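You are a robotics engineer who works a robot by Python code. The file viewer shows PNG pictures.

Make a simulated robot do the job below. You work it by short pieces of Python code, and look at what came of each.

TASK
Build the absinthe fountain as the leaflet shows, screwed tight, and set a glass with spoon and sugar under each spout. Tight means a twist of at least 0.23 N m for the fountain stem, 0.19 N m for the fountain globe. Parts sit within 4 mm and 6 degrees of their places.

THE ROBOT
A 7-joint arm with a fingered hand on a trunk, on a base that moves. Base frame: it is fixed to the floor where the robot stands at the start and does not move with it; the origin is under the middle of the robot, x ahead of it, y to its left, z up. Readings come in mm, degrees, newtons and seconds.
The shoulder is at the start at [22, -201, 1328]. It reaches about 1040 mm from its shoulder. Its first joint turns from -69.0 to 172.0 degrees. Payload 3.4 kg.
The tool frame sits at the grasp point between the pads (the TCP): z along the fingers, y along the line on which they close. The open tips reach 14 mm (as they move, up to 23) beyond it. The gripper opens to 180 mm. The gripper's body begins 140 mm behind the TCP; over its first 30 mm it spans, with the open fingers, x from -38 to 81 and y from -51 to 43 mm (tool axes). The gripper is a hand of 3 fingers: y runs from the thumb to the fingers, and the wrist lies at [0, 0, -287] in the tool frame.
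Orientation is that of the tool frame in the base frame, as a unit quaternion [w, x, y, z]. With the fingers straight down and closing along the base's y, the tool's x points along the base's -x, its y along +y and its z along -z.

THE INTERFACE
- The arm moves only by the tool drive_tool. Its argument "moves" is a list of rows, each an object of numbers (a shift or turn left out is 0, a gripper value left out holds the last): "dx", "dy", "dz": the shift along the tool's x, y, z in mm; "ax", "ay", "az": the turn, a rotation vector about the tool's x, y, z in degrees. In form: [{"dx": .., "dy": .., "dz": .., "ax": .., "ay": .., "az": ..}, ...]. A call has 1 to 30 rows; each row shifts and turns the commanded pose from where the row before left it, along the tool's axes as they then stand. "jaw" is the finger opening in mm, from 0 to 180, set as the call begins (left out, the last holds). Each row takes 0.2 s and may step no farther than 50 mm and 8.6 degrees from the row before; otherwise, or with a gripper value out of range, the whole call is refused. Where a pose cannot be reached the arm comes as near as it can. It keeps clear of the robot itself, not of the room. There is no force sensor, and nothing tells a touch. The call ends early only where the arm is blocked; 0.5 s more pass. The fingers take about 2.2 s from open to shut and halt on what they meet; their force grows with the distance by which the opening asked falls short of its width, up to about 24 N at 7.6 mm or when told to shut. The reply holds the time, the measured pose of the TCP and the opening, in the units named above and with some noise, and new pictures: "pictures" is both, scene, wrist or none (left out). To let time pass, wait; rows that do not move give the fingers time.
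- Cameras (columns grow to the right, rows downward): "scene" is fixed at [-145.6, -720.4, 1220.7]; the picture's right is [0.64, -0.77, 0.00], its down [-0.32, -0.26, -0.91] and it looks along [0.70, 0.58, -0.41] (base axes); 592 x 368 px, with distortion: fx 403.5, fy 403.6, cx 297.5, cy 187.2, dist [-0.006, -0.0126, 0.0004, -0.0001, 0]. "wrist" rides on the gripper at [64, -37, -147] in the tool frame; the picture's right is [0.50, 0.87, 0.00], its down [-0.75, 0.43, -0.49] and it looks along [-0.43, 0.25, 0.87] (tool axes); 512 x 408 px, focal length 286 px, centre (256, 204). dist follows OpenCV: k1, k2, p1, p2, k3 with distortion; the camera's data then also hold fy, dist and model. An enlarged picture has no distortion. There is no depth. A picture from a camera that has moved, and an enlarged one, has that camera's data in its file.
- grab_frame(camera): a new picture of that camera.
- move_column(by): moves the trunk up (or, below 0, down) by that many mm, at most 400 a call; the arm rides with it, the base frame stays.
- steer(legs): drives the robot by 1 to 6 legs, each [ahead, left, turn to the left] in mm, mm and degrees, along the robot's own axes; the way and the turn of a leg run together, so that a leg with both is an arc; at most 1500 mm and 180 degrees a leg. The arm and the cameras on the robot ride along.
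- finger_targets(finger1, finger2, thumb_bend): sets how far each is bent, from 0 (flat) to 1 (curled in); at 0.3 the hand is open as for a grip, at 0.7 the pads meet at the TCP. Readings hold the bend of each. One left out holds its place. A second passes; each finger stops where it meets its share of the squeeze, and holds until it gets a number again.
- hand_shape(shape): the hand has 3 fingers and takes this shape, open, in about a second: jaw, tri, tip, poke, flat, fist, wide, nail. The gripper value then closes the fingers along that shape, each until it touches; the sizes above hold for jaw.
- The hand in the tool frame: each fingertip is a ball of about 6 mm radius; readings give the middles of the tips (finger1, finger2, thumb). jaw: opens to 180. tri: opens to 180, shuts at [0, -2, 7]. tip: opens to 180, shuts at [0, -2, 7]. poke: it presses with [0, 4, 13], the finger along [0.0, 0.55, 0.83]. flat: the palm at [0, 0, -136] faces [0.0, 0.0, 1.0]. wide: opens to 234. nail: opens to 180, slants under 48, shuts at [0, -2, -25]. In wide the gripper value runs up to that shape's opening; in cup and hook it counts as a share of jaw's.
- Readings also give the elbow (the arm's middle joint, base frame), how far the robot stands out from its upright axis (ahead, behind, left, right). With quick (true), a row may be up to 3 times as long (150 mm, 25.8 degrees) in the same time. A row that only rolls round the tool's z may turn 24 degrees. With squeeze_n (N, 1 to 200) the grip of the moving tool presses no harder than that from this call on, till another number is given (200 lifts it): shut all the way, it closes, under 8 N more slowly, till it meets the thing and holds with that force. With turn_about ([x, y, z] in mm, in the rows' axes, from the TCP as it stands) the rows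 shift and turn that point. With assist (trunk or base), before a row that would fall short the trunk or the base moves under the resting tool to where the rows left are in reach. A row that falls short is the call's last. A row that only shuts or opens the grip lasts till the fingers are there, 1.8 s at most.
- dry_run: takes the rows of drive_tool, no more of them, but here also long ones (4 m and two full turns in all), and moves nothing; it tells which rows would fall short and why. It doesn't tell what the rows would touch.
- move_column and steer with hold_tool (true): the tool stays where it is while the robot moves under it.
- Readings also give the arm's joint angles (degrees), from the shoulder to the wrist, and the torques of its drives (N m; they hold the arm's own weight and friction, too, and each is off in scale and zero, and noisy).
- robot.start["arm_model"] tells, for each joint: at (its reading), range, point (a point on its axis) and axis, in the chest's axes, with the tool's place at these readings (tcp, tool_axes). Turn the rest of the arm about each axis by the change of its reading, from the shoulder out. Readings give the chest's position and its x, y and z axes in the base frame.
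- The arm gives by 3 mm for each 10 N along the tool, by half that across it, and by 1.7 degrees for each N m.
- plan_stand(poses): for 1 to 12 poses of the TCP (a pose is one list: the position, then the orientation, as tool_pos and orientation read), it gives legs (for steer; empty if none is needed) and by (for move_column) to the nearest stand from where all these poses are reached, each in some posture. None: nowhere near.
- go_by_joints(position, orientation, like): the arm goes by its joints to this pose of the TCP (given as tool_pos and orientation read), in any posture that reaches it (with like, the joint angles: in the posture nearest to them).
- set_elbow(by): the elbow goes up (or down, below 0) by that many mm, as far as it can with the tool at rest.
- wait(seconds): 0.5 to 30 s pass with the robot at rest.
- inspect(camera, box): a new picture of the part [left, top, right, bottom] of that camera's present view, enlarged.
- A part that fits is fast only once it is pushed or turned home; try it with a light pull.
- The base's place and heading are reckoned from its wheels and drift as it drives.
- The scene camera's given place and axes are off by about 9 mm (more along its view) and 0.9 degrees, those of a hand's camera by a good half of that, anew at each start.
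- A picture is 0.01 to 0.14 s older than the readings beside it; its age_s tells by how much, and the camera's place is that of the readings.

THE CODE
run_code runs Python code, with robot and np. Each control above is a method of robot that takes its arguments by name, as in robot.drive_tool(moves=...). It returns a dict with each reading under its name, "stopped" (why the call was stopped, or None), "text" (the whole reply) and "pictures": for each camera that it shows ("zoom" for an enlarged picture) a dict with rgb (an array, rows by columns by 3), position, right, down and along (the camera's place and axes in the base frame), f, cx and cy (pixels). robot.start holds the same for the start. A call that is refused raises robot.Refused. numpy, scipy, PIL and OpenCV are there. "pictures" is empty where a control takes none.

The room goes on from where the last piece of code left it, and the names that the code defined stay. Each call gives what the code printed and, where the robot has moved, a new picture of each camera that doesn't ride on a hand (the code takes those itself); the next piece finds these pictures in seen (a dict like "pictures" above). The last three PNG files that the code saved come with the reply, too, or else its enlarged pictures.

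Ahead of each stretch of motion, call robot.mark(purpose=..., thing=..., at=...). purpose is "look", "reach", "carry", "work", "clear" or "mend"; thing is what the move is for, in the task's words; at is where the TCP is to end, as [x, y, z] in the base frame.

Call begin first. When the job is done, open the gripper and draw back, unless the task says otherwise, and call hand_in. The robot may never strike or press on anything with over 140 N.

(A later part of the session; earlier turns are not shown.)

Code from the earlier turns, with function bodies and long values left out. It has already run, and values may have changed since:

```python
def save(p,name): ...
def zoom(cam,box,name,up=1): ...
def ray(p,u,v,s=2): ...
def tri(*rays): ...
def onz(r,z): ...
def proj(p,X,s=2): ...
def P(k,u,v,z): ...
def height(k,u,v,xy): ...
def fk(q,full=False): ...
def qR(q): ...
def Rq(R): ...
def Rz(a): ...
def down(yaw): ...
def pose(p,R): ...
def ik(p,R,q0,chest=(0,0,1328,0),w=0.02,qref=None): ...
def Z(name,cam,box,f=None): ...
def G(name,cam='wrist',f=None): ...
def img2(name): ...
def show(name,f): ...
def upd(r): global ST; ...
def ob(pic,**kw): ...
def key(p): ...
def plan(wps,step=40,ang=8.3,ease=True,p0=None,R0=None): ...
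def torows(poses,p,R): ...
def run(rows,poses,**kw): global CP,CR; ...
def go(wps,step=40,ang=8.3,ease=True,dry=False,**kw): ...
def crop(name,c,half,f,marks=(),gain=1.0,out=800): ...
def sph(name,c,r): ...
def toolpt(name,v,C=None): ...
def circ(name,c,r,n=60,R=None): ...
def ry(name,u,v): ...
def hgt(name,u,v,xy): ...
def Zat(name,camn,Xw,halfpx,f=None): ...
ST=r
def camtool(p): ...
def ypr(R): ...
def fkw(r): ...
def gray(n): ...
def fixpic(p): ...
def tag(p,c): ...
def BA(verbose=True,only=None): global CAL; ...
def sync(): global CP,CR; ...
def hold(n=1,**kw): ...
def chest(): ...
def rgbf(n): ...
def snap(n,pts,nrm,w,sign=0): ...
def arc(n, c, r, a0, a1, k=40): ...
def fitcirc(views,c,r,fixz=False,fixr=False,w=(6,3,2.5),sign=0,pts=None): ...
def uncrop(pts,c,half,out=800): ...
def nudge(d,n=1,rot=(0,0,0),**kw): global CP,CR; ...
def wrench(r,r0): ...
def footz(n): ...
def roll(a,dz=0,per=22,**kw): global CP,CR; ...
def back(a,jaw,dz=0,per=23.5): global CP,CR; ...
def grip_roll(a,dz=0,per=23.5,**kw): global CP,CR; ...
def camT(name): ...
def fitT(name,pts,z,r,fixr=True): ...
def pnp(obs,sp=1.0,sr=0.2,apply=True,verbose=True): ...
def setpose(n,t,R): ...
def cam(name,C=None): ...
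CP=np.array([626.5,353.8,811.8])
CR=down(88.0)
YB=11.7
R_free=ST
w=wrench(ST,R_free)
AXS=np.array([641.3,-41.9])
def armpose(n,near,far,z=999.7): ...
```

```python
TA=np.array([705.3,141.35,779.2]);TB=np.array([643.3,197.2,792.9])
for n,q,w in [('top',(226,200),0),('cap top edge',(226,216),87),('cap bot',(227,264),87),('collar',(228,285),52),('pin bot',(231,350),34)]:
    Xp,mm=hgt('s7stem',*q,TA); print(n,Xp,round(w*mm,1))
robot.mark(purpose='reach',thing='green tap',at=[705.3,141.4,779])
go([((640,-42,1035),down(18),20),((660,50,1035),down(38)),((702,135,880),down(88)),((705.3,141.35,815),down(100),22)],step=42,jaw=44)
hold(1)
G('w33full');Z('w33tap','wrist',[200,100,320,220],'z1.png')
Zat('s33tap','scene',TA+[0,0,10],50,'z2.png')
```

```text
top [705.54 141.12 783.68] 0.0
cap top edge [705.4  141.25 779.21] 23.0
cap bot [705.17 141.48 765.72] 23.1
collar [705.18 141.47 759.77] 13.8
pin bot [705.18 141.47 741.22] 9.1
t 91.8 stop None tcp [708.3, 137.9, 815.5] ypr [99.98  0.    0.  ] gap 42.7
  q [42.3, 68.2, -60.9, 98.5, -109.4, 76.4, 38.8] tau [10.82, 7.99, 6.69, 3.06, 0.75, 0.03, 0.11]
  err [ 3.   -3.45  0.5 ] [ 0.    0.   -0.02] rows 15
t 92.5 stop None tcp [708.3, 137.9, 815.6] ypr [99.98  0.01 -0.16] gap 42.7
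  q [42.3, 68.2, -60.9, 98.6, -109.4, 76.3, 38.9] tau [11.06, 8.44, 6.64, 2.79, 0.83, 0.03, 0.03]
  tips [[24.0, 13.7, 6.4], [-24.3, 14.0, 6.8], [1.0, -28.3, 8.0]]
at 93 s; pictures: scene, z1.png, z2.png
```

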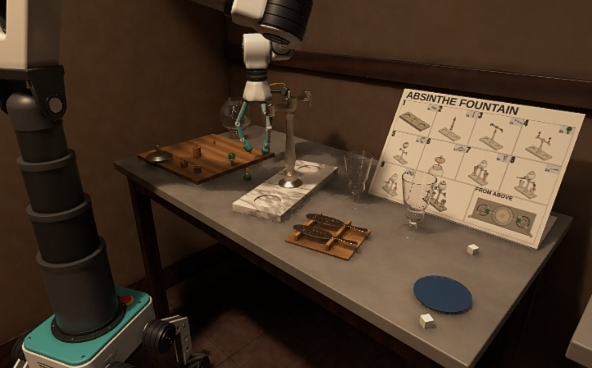

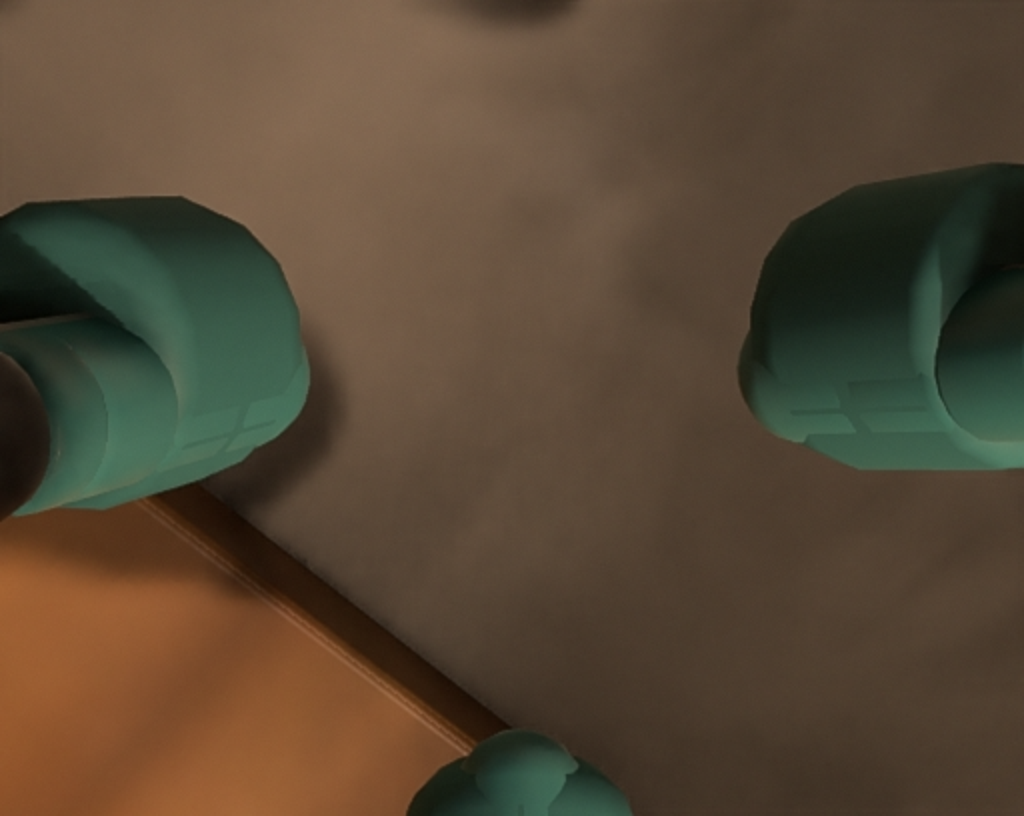

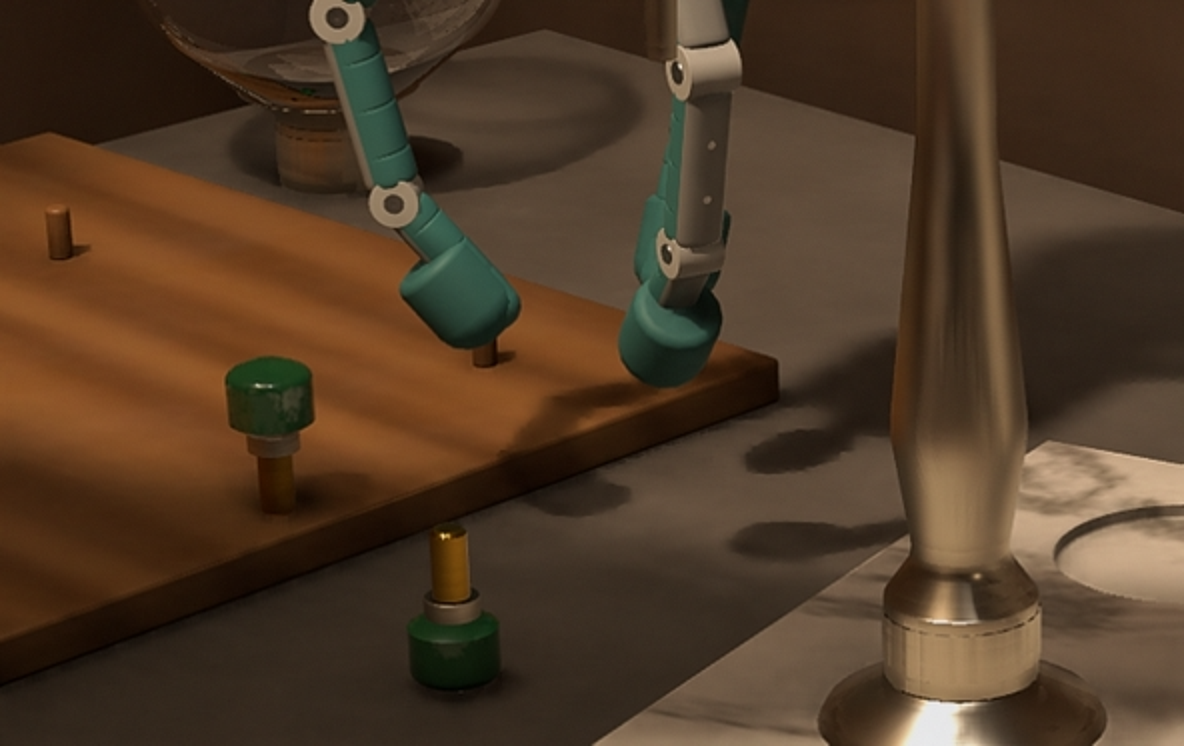

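```python
show('w33full','z1.png')
Zat('s33hub','scene',(640.8,-42.4,990),50,'z2.png')
print(onz(ry('s33tap',455,680),741+2))
```

```text
[611.96  99.72 743.  ]
at 93 s; pictures: z1.png, z2.png
```

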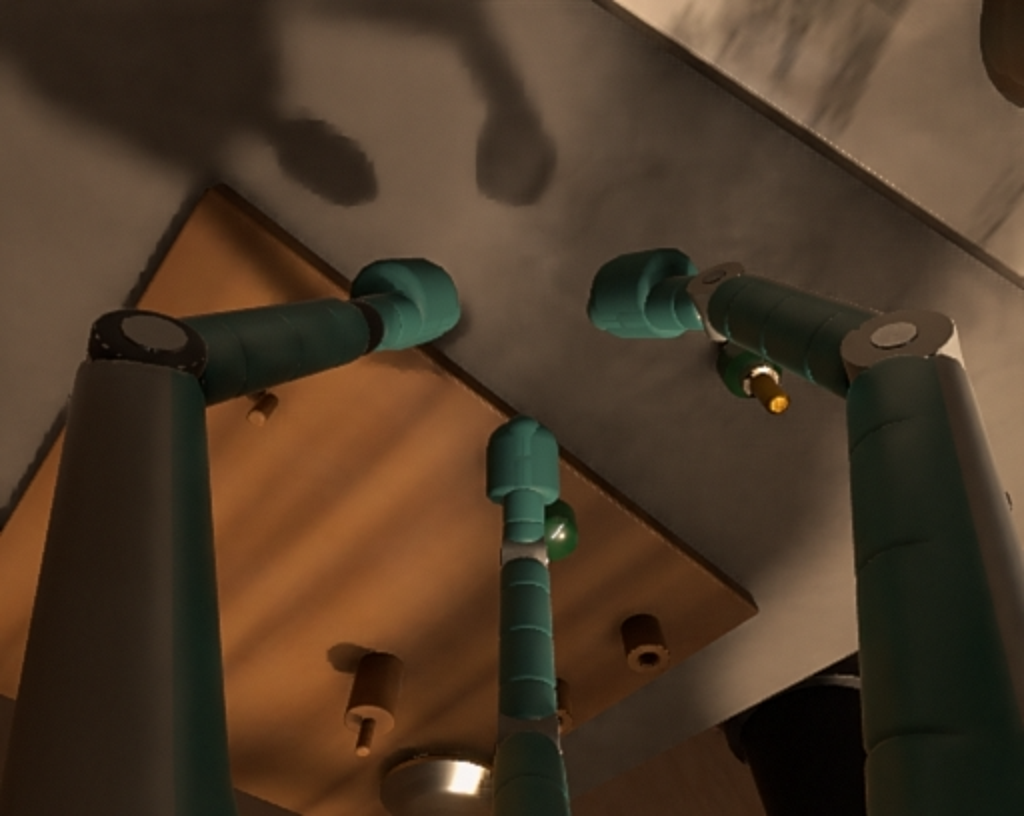

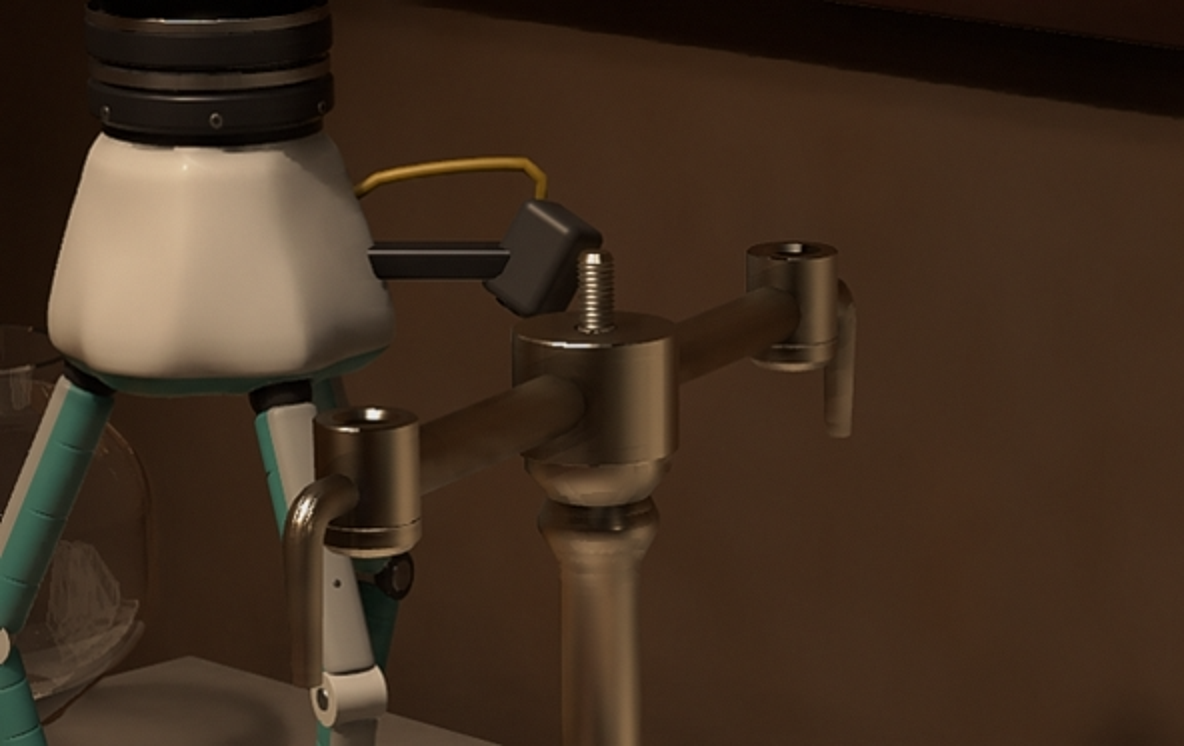

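```python
Z('w33A','wrist',[335,150,425,225]);print(tri(ry('w33full',778,405),ry('s33tap',449,531)))
robot.mark(purpose='reach',thing='green tap',at=[643.3,197.2,792])
go([((690,155,836),down(100),20),((643.3,197.2,832),down(100),18)],step=20)
G('w34full');Z('w34tap','wrist',[200,100,320,220],'z1.png')
Zat('s34tap','scene',TB+[0,0,10],50,'z2.png')
```

```text
(array([615.38, 102.46, 781.07]), [0.09, 0.09])
t 94.4 stop None tcp [644.8, 195.5, 832.9] ypr [99.98  0.01 -0.16] gap 42.7
  q [41.4, 64.9, -61.5, 109.6, -114.3, 80.7, 52.2] tau [10.95, 6.35, 6.32, 3.56, 0.83, 0.23, 0.07]
  err [ 1.5 -1.7  0.9] [ 0.01 -0.16 -0.02] rows 6
at 94 s; pictures: scene, z1.png, z2.png
```

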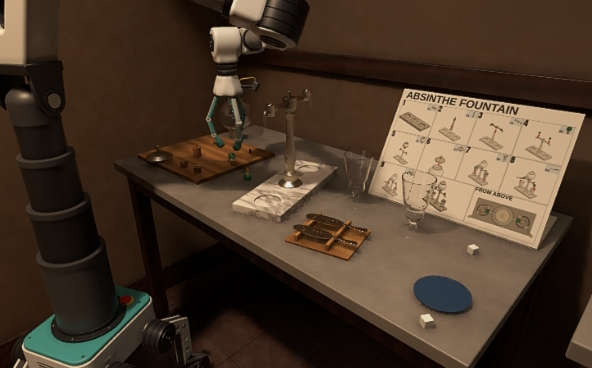

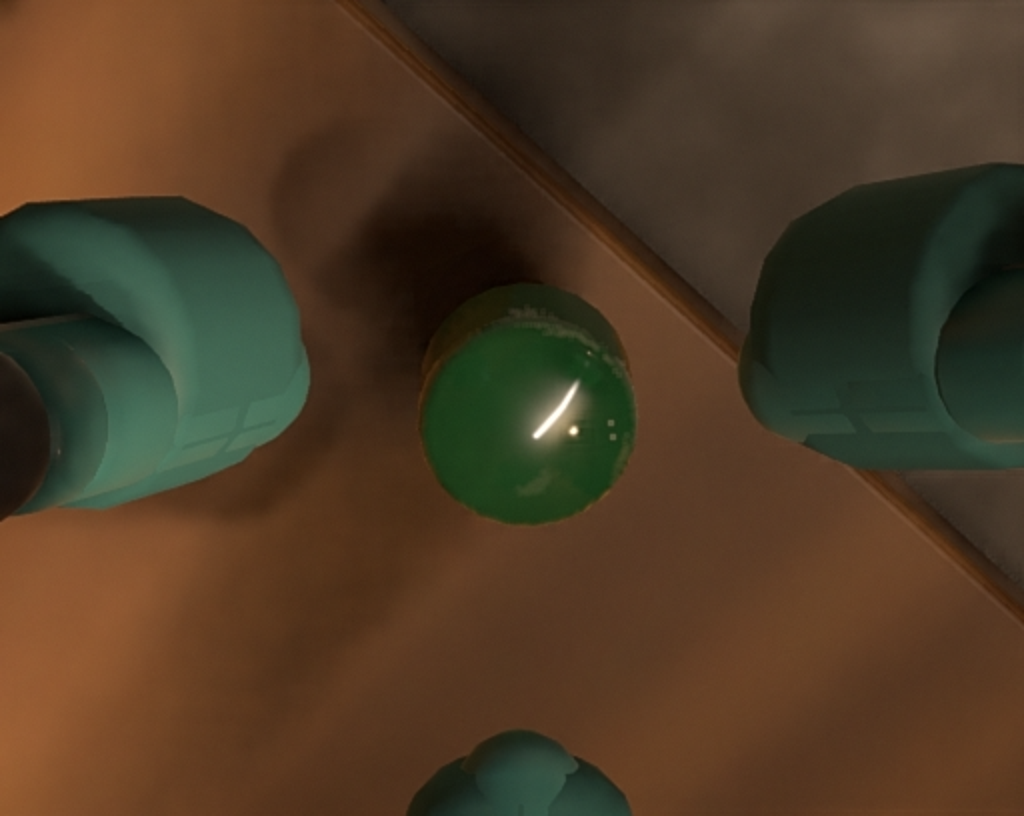

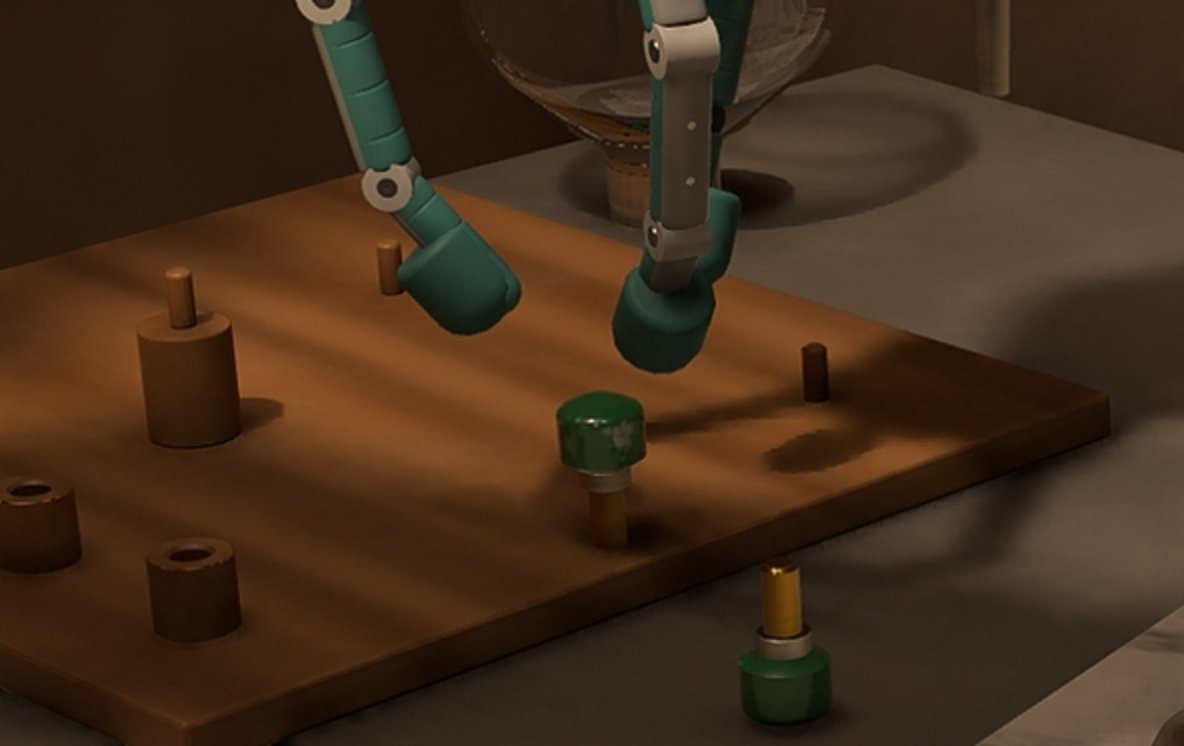

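```python
c=fitT('w34tap',[(421,420),(636,420),(528,524),(455,495),(605,492)],40.3,11.5,False);print(c)
print(tri(ry('w34tap',528.5,421),ry('s34tap',600,410)))
off=CR@np.array([c[0][0],c[0][1],0]);print(off)
p0=CP.copy()
go([(p0+off*[1,1,0]+[0,0,-20],CR),(p0+off*[1,1,0]+[0,0,-40.3],CR,8)],step=11,jaw=36)
Z('w35tap','wrist',[200,120,320,240],'z1.png')
Zat('s35tap','scene',TB+[0,0,10],50,'z2.png')
```

```text
(array([-2.12,  2.59, 11.07]), np.float64(0.06456887554947588))
(array([642.4 , 196.72, 792.91]), [0.05, 0.05])
[-2.92  1.64  0.  ]
t 96.0 stop None tcp [640.8, 198.9, 790.8] ypr [99.98  0.    0.  ] gap 35.0
  q [38.6, 62.7, -63.1, 106.5, -117.4, 77.0, 52.1] tau [10.6, 6.39, 6.28, 3.61, 0.74, 0.04, 0.08]
  err [ 0.42  0.06 -0.9 ] [ 0.    0.   -0.02] rows 6
at 96 s; pictures: scene, z1.png, z2.png
```

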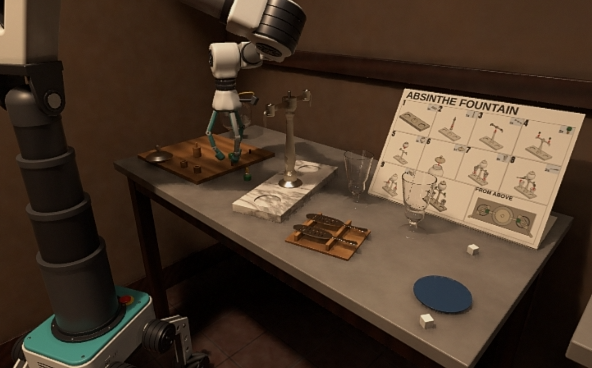

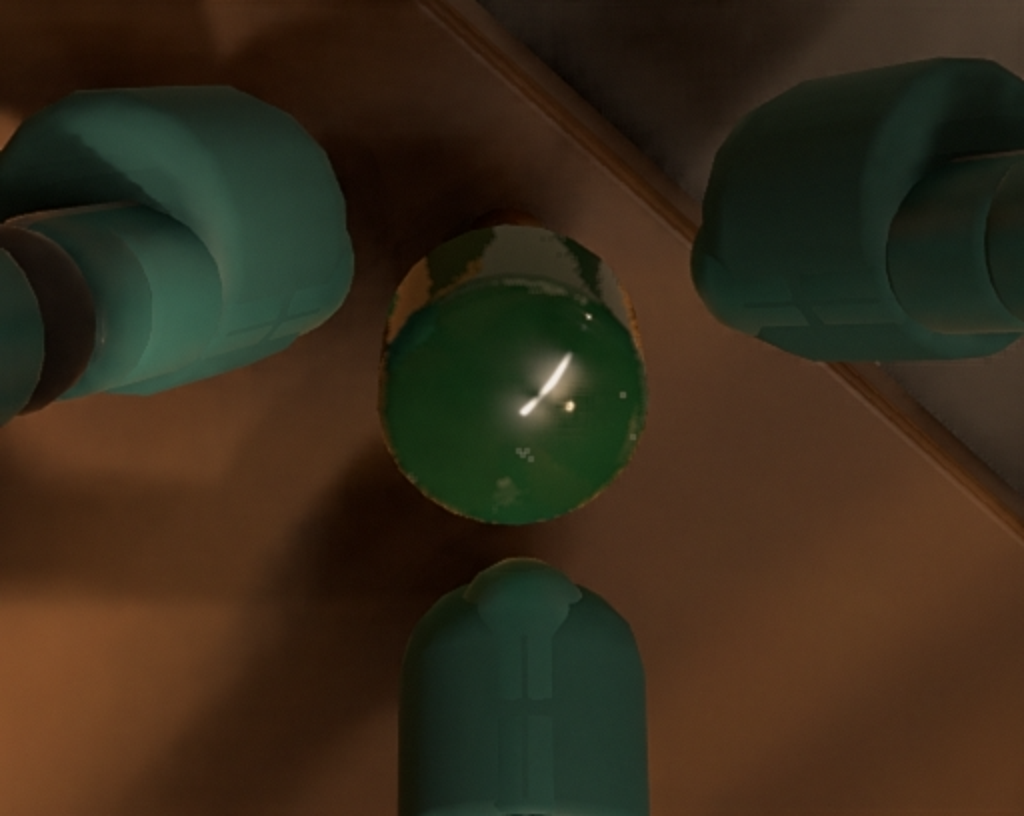

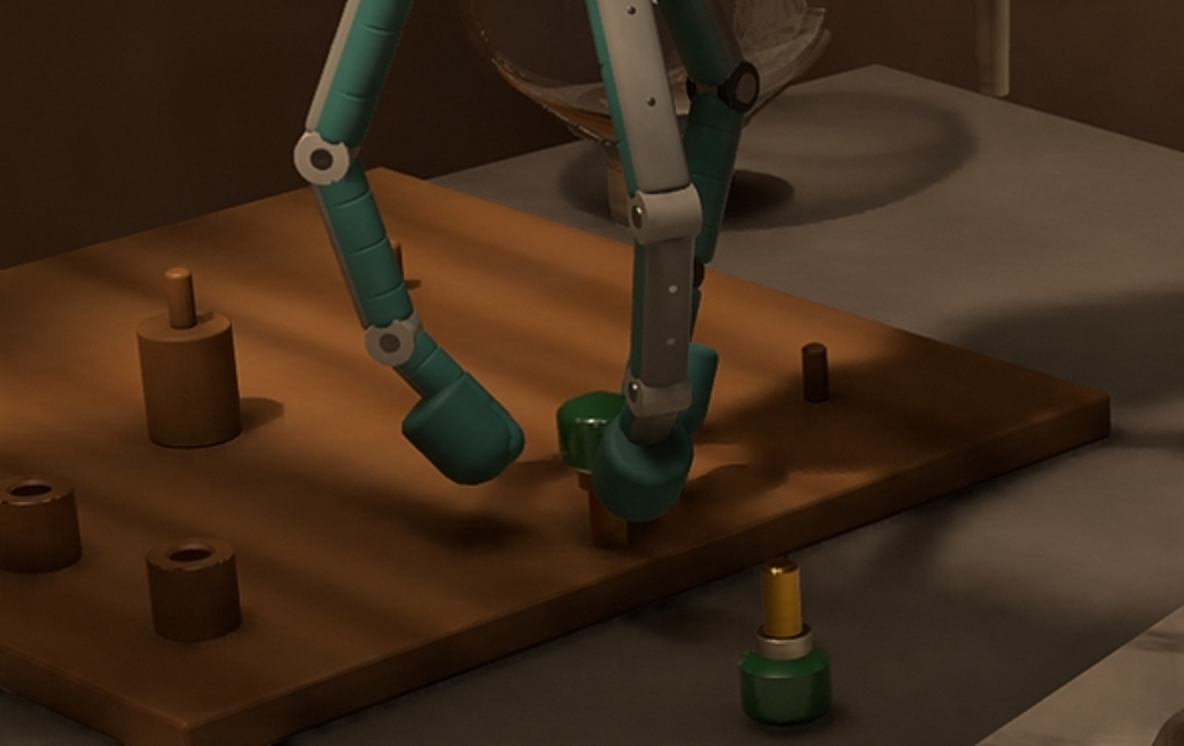

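```python
c=fitT('w35tap',[(380,390),(648,390),(514,524),(425,490),(605,488)],-1.5,11.07,False);print(c)
off=CR@np.array([c[0][0],c[0][1],0]);print(off)
go([(CP+off*[1,1,0]+[0,0,1.2],CR)],step=3,jaw=29)
hold(1,jaw=0,squeeze_n=7)
Z('w36tap','wrist',[200,120,320,240],'z1.png')
Zat('s36tap','scene',TB+[0,0,10],50,'z2.png')
```

```text
(array([ 2.06, -2.37, 11.12]), np.float64(0.09766485869913868))
[ 2.69 -1.62  0.  ]
t 96.9 stop None tcp [643.1, 196.0, 792.7] ypr [99.98  0.01 -0.16] gap 28.0
  q [38.6, 63.0, -62.9, 106.3, -117.1, 76.9, 51.6] tau [11.16, 7.14, 6.4, 3.88, 0.8, 0.15, 0.09]
  err [ 0.03 -1.22 -0.2 ] [ 0.01 -0.16 -0.02] rows 2
t 97.9 stop None tcp [643.1, 195.9, 792.7] ypr [99.98  0.01 -0.16] gap 19.1
  q [38.6, 63.0, -62.9, 106.3, -117.2, 76.9, 51.6] tau [10.96, 6.61, 6.53, 3.44, 0.81, 0.02, 0.0]
  tips [[13.7, 8.0, 6.6], [-13.6, 8.1, 6.9], [-0.2, -13.6, 6.5]]
at 98 s; pictures: scene, z1.png, z2.png
```

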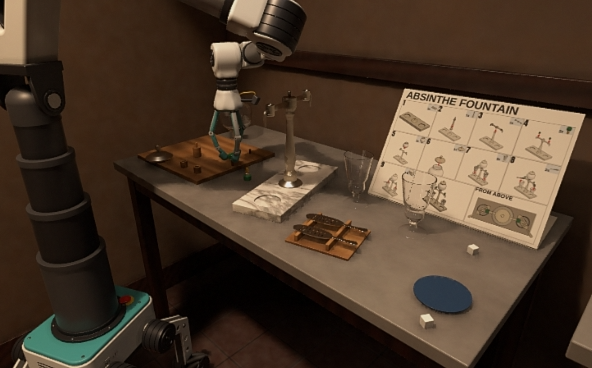

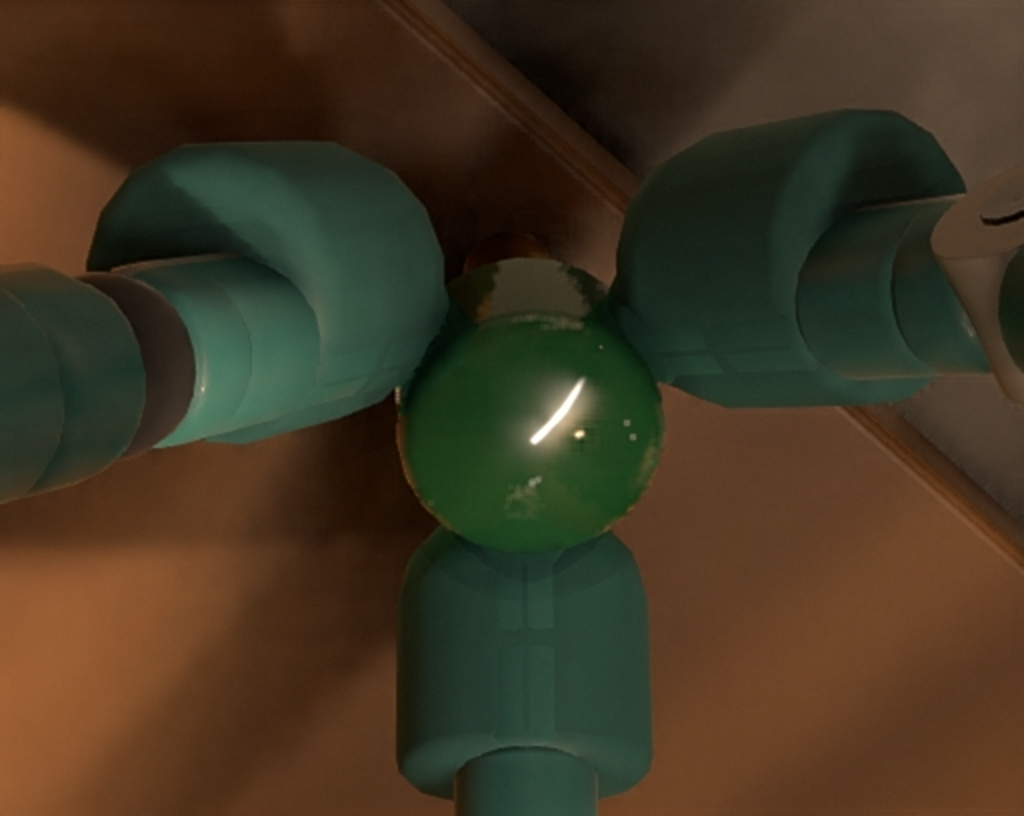

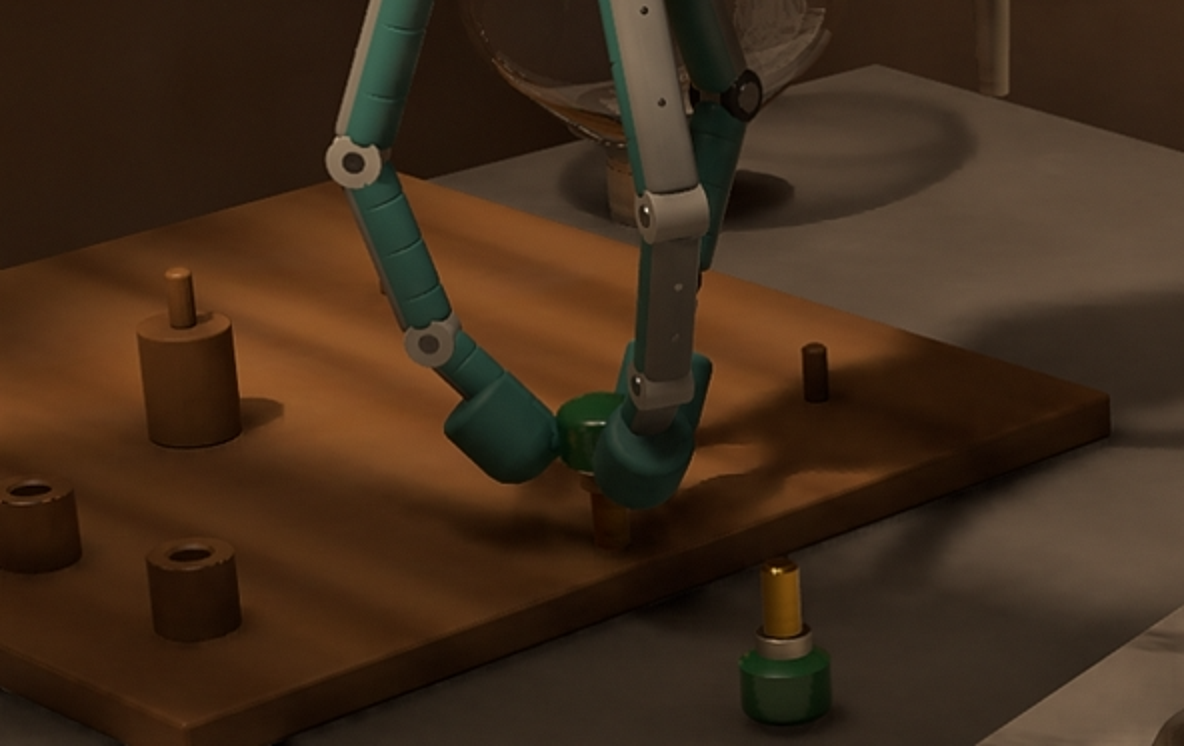

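```python
print(armpose('s33hub',(366,415),(792,249)))
UB=np.array([np.cos(np.radians(YB)),np.sin(np.radians(YB))])
SF=np.r_[AXS+95*UB,999.3];SN=np.r_[AXS-95*UB,999.3];print(SF,SN)
robot.mark(purpose='carry',thing='green tap',at=[734,-23,1020])
go([((643.1,197,830),CR,16),((680,140,1020),CR,38),((730,0,1090),CR,36),((SF[0]-.5,SF[1]-.5,1078),CR,16),((SF[0]-.5,SF[1]-.5,1048),CR,11)],squeeze_n=14)
print(ST['fingertips'])
G('w37full');Z('w37tap','wrist',[215,110,305,210],'z1.png')
Zat('s37tap','scene',SF+[0,0,15],50,'z2.png')
```

```text
[(array([548.33, -61.45, 999.82]), np.float64(11.87)), (array([734.07, -21.42, 999.34]), np.float64(12.45))]
[734.33 -22.64 999.3 ] [548.27 -61.16 999.3 ]
t 101.9 stop None tcp [735.8, -25.4, 1047.3] ypr [99.98  0.01 -0.16] gap 19.0
  q [50.5, 90.7, -48.4, 96.5, -89.9, 91.5, 16.5] tau [7.64, 9.64, 7.4, 0.42, 0.86, -0.01, 0.11]
  err [ 1.97 -2.26 -0.7 ] [ 0.01 -0.16 -0.02] rows 18
[[13.7, 8.0, 6.6], [-13.6, 8.1, 6.9], [-0.8, -13.6, 7.1]]
at 102 s; pictures: scene, z1.png, z2.png
```

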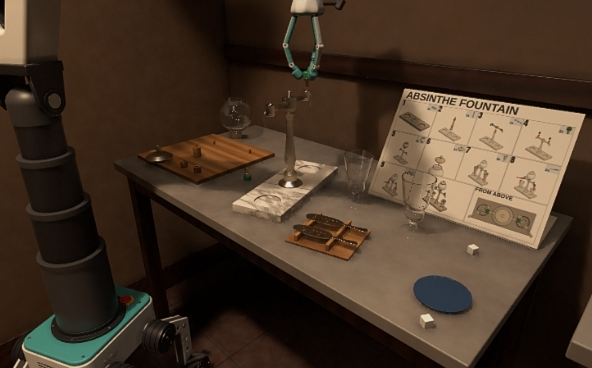

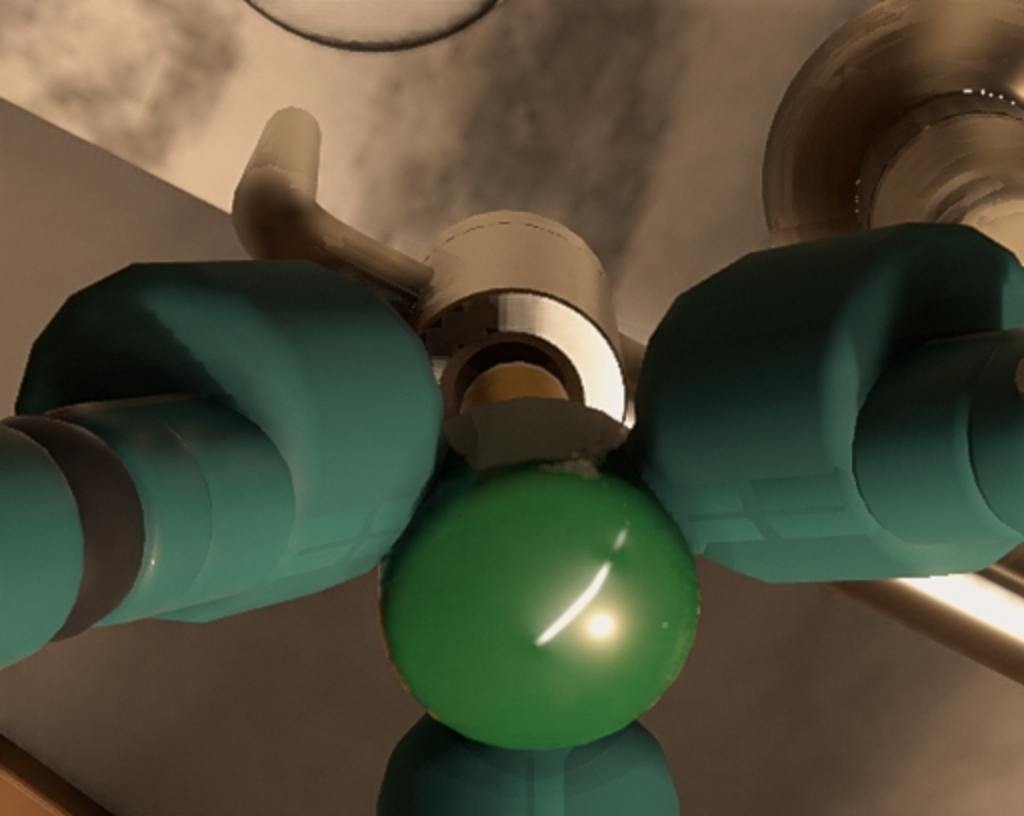

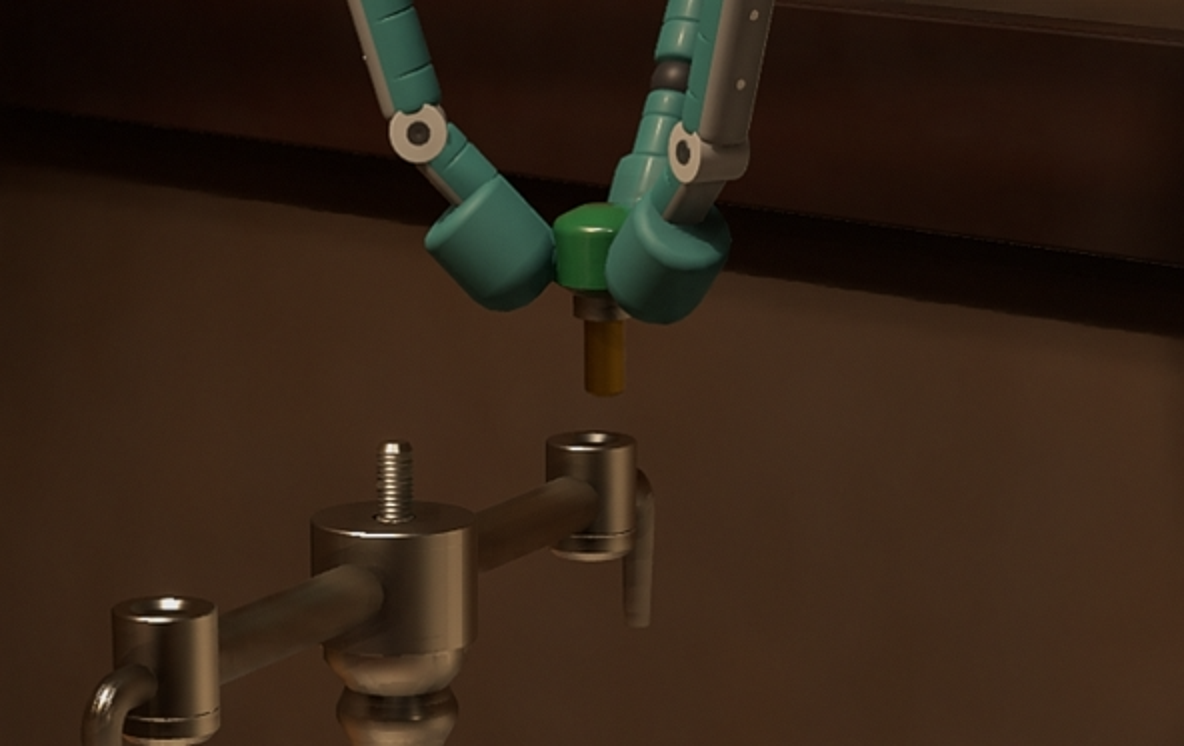

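```python
def rel(sp,suv,wp,wuv): return tri(ry(sp,*suv),ry(wp,*wuv))
s_=fitcirc(None,SF,10.2,fixz=True,fixr=True,w=(1,),pts=[('w37tap',np.array([(510,290),(450,303),(570,305),(610,350),(627,415)]))])
print(hgt('s37tap',591,440,SF),hgt('s37tap',604.5,393,SF),hgt('s37tap',600,225,SF))
p_=fitcirc(None,SF+[0,0,10],4.5,fixz=True,fixr=True,w=(1,),pts=[('w37tap',np.array([(513,363),(480,375),(548,377),(463,405),(566,398)]))])
cp_=fitcirc(None,SF+[0,0,48.5],11.1,fixz=True,fixr=True,w=(1,),pts=[('w37tap',np.array([(381,600),(699,600),(540,750),(430,715),(650,708)]))])
```

```text
circle [734.24 -22.22 999.3 ] 10.2 rms 2.16 7
(array([733.67, -21.8 , 999.18]), np.float64(0.22952730245403227)) (array([ 735.55,  -24.19, 1009.82]), np.float64(0.22859155748159674)) (array([ 734.79,  -23.22, 1047.17]), np.float64(0.2253613375822516))
circle [ 735.53  -24.41 1009.3 ] 4.5 rms 0.95 7
circle [ 734.6   -25.06 1047.8 ] 11.1 rms 1.19 7
at 102 s; pictures: none, as the robot has not moved
```

```python
go([(CP+[-1.0,1.4,-7.5],CR)],step=3,ease=False)
R_free=ST
Z('w38tap','wrist',[215,110,305,210],'z1.png')
Zat('s38tap','scene',SF+[0,0,15],50);crop('s38tap',(596,400),130,'z2.png',gain=1.8);
```

```text
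t 103.0 stop None tcp [733.8, -23.0, 1039.9] ypr [99.98  0.    0.  ] gap 19.0
  q [49.9, 90.5, -48.9, 96.7, -90.1, 90.5, 16.9] tau [7.9, 8.82, 7.38, 0.55, 0.83, 0.01, 0.16]
  err [ 0.97 -1.26 -0.6 ] [ 0.    0.   -0.02] rows 3
at 103 s; pictures: scene, z1.png, z2.png
```

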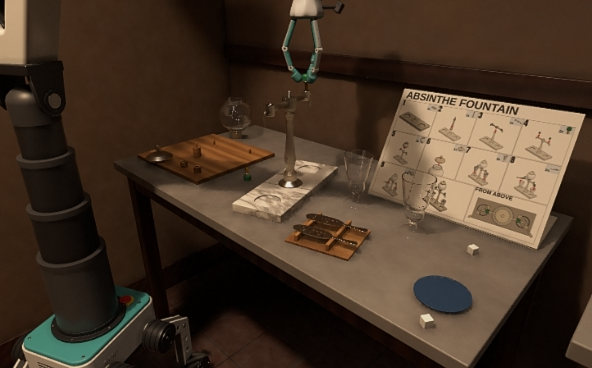

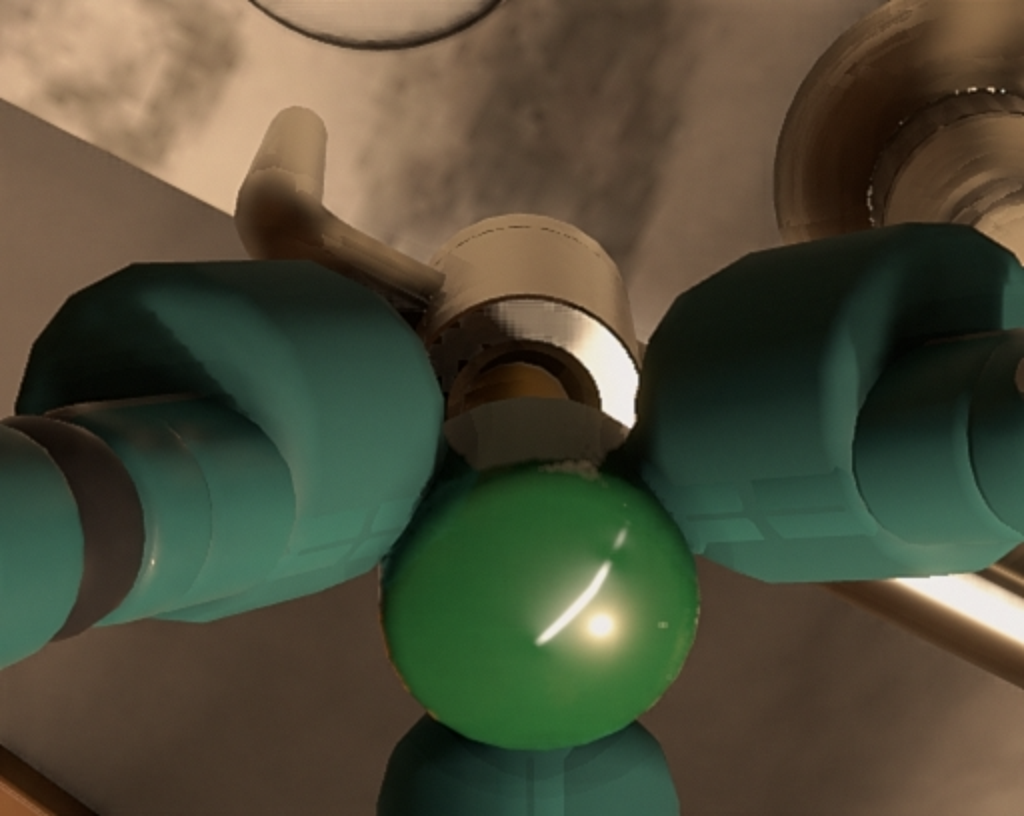

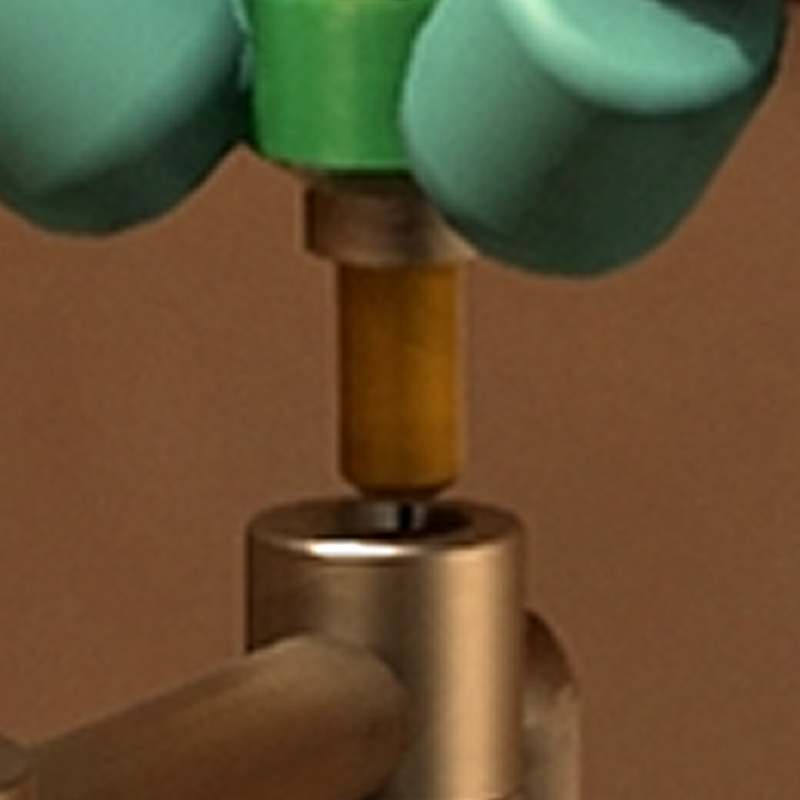

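```python
robot.mark(purpose='work',thing='green tap',at=[733,-23,1019])
go([(CP+[-1.4,0.35,-1],CR),(CP+[-1.4,0.35,-11],CR)],step=3,ease=False)
w=wrench(ST,R_free);print(w,ST['fingertips'])
Zat('s39tap','scene',SF+[0,0,15],50);crop('s39tap',(596,400),130,'z1.png',gain=1.8)
if np.linalg.norm(w[1])<4:
    go([(CP+[0,0,-10],CR)],step=3,ease=False)
    print(wrench(ST,R_free),ST['fingertips'])
    Zat('s40tap','scene',SF+[0,0,15],50);crop('s40tap',(596,400),130,'z2.png',gain=1.8)
```

```text
t 104.3 stop None tcp [732.0, -21.6, 1030.7] ypr [99.82  0.26 -0.22] gap 18.4
  q [48.9, 91.0, -49.7, 97.4, -90.0, 88.6, 17.2] tau [6.64, 9.46, 6.54, 0.6, 0.83, 0.59, 0.05]
  err [ 0.57 -0.21  1.2 ] [-0.22 -0.26 -0.18] rows 4
(array([ 2.42,  1.76,  0.9 , -0.3 ,  0.15, -0.11]), array([1.9 , 0.86, 0.74])) [[11.7, 7.8, 5.9], [-13.6, 8.1, 6.9], [-0.3, -14.5, 6.9]]
t 105.7 stop None tcp [732.2, -22.1, 1019.7] ypr [99.82  0.25 -0.06] gap 17.9
  q [48.1, 91.0, -50.3, 97.4, -90.2, 87.1, 17.3] tau [6.82, 9.57, 6.67, 0.99, 1.05, 0.71, 0.12]
  err [ 0.77 -0.71  0.2 ] [-0.24 -0.1  -0.18] rows 4
(array([ 3.95,  1.23,  0.03, -0.24,  0.4 , -0.04]), array([ 2.58,  0.49, -0.11])) [[12.2, 6.4, 6.2], [-13.6, 8.1, 6.9], [-0.3, -14.5, 6.9]]
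at 106 s; pictures: scene, z1.png, z2.png
```

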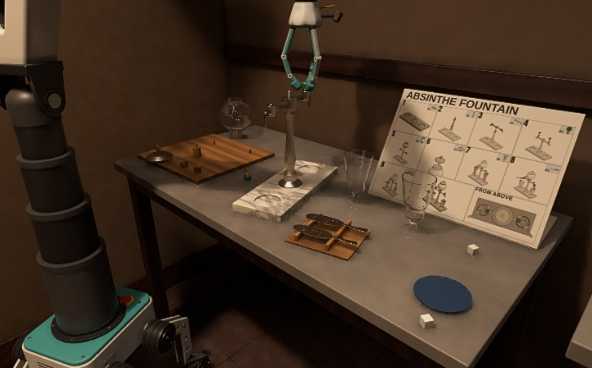

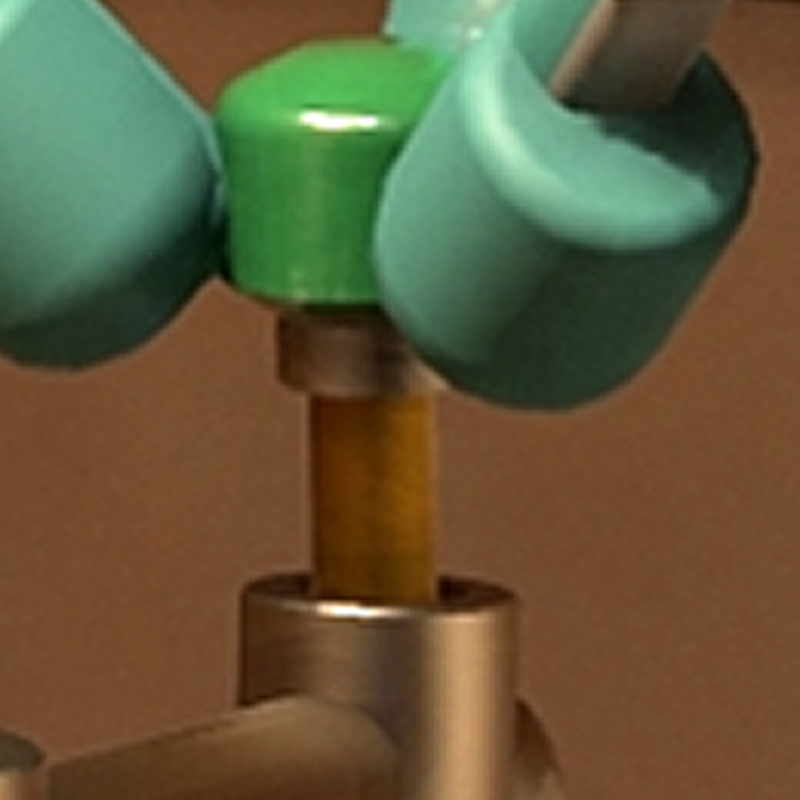

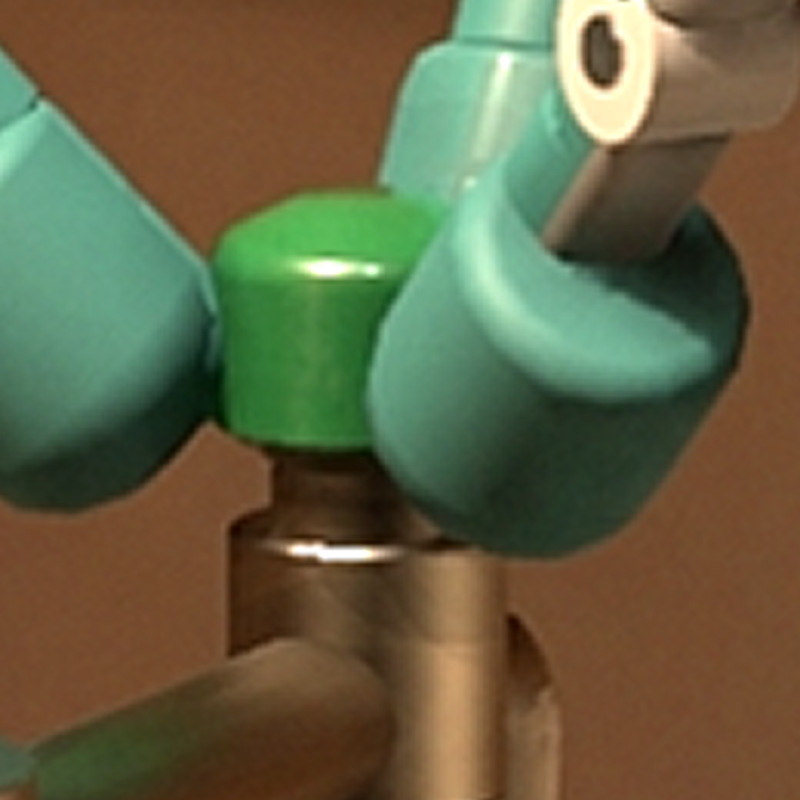

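```python
show('s40tap','z1.png')
go([(CP+[0.3,-0.7,-4],CR)],step=2,ease=False)
print(wrench(ST,R_free),ST['fingertips'])
Zat('s41tap','scene',SF+[0,0,15],50,'z2.png');crop('s41tap',(596,400),130,'z3.png',gain=1.8);
```

```text
t 106.7 stop None tcp [732.4, -23.3, 1016.1] ypr [99.82  0.1  -0.24] gap 18.6
  q [47.8, 90.9, -50.6, 97.1, -90.3, 86.6, 17.1] tau [6.56, 9.56, 6.46, 0.43, 0.85, 0.98, 0.0]
  err [ 0.67 -1.21  0.6 ] [-0.06 -0.25 -0.18] rows 3
(array([ 1.45,  1.84,  0.04, -0.12, -0.47, -0.16]), array([2.99, 1.48, 0.02])) [[12.2, 6.4, 6.2], [-13.3, 7.6, 7.4], [-0.3, -14.5, 6.9]]
at 107 s; pictures: scene, z1.png, z2.png, z3.png
```

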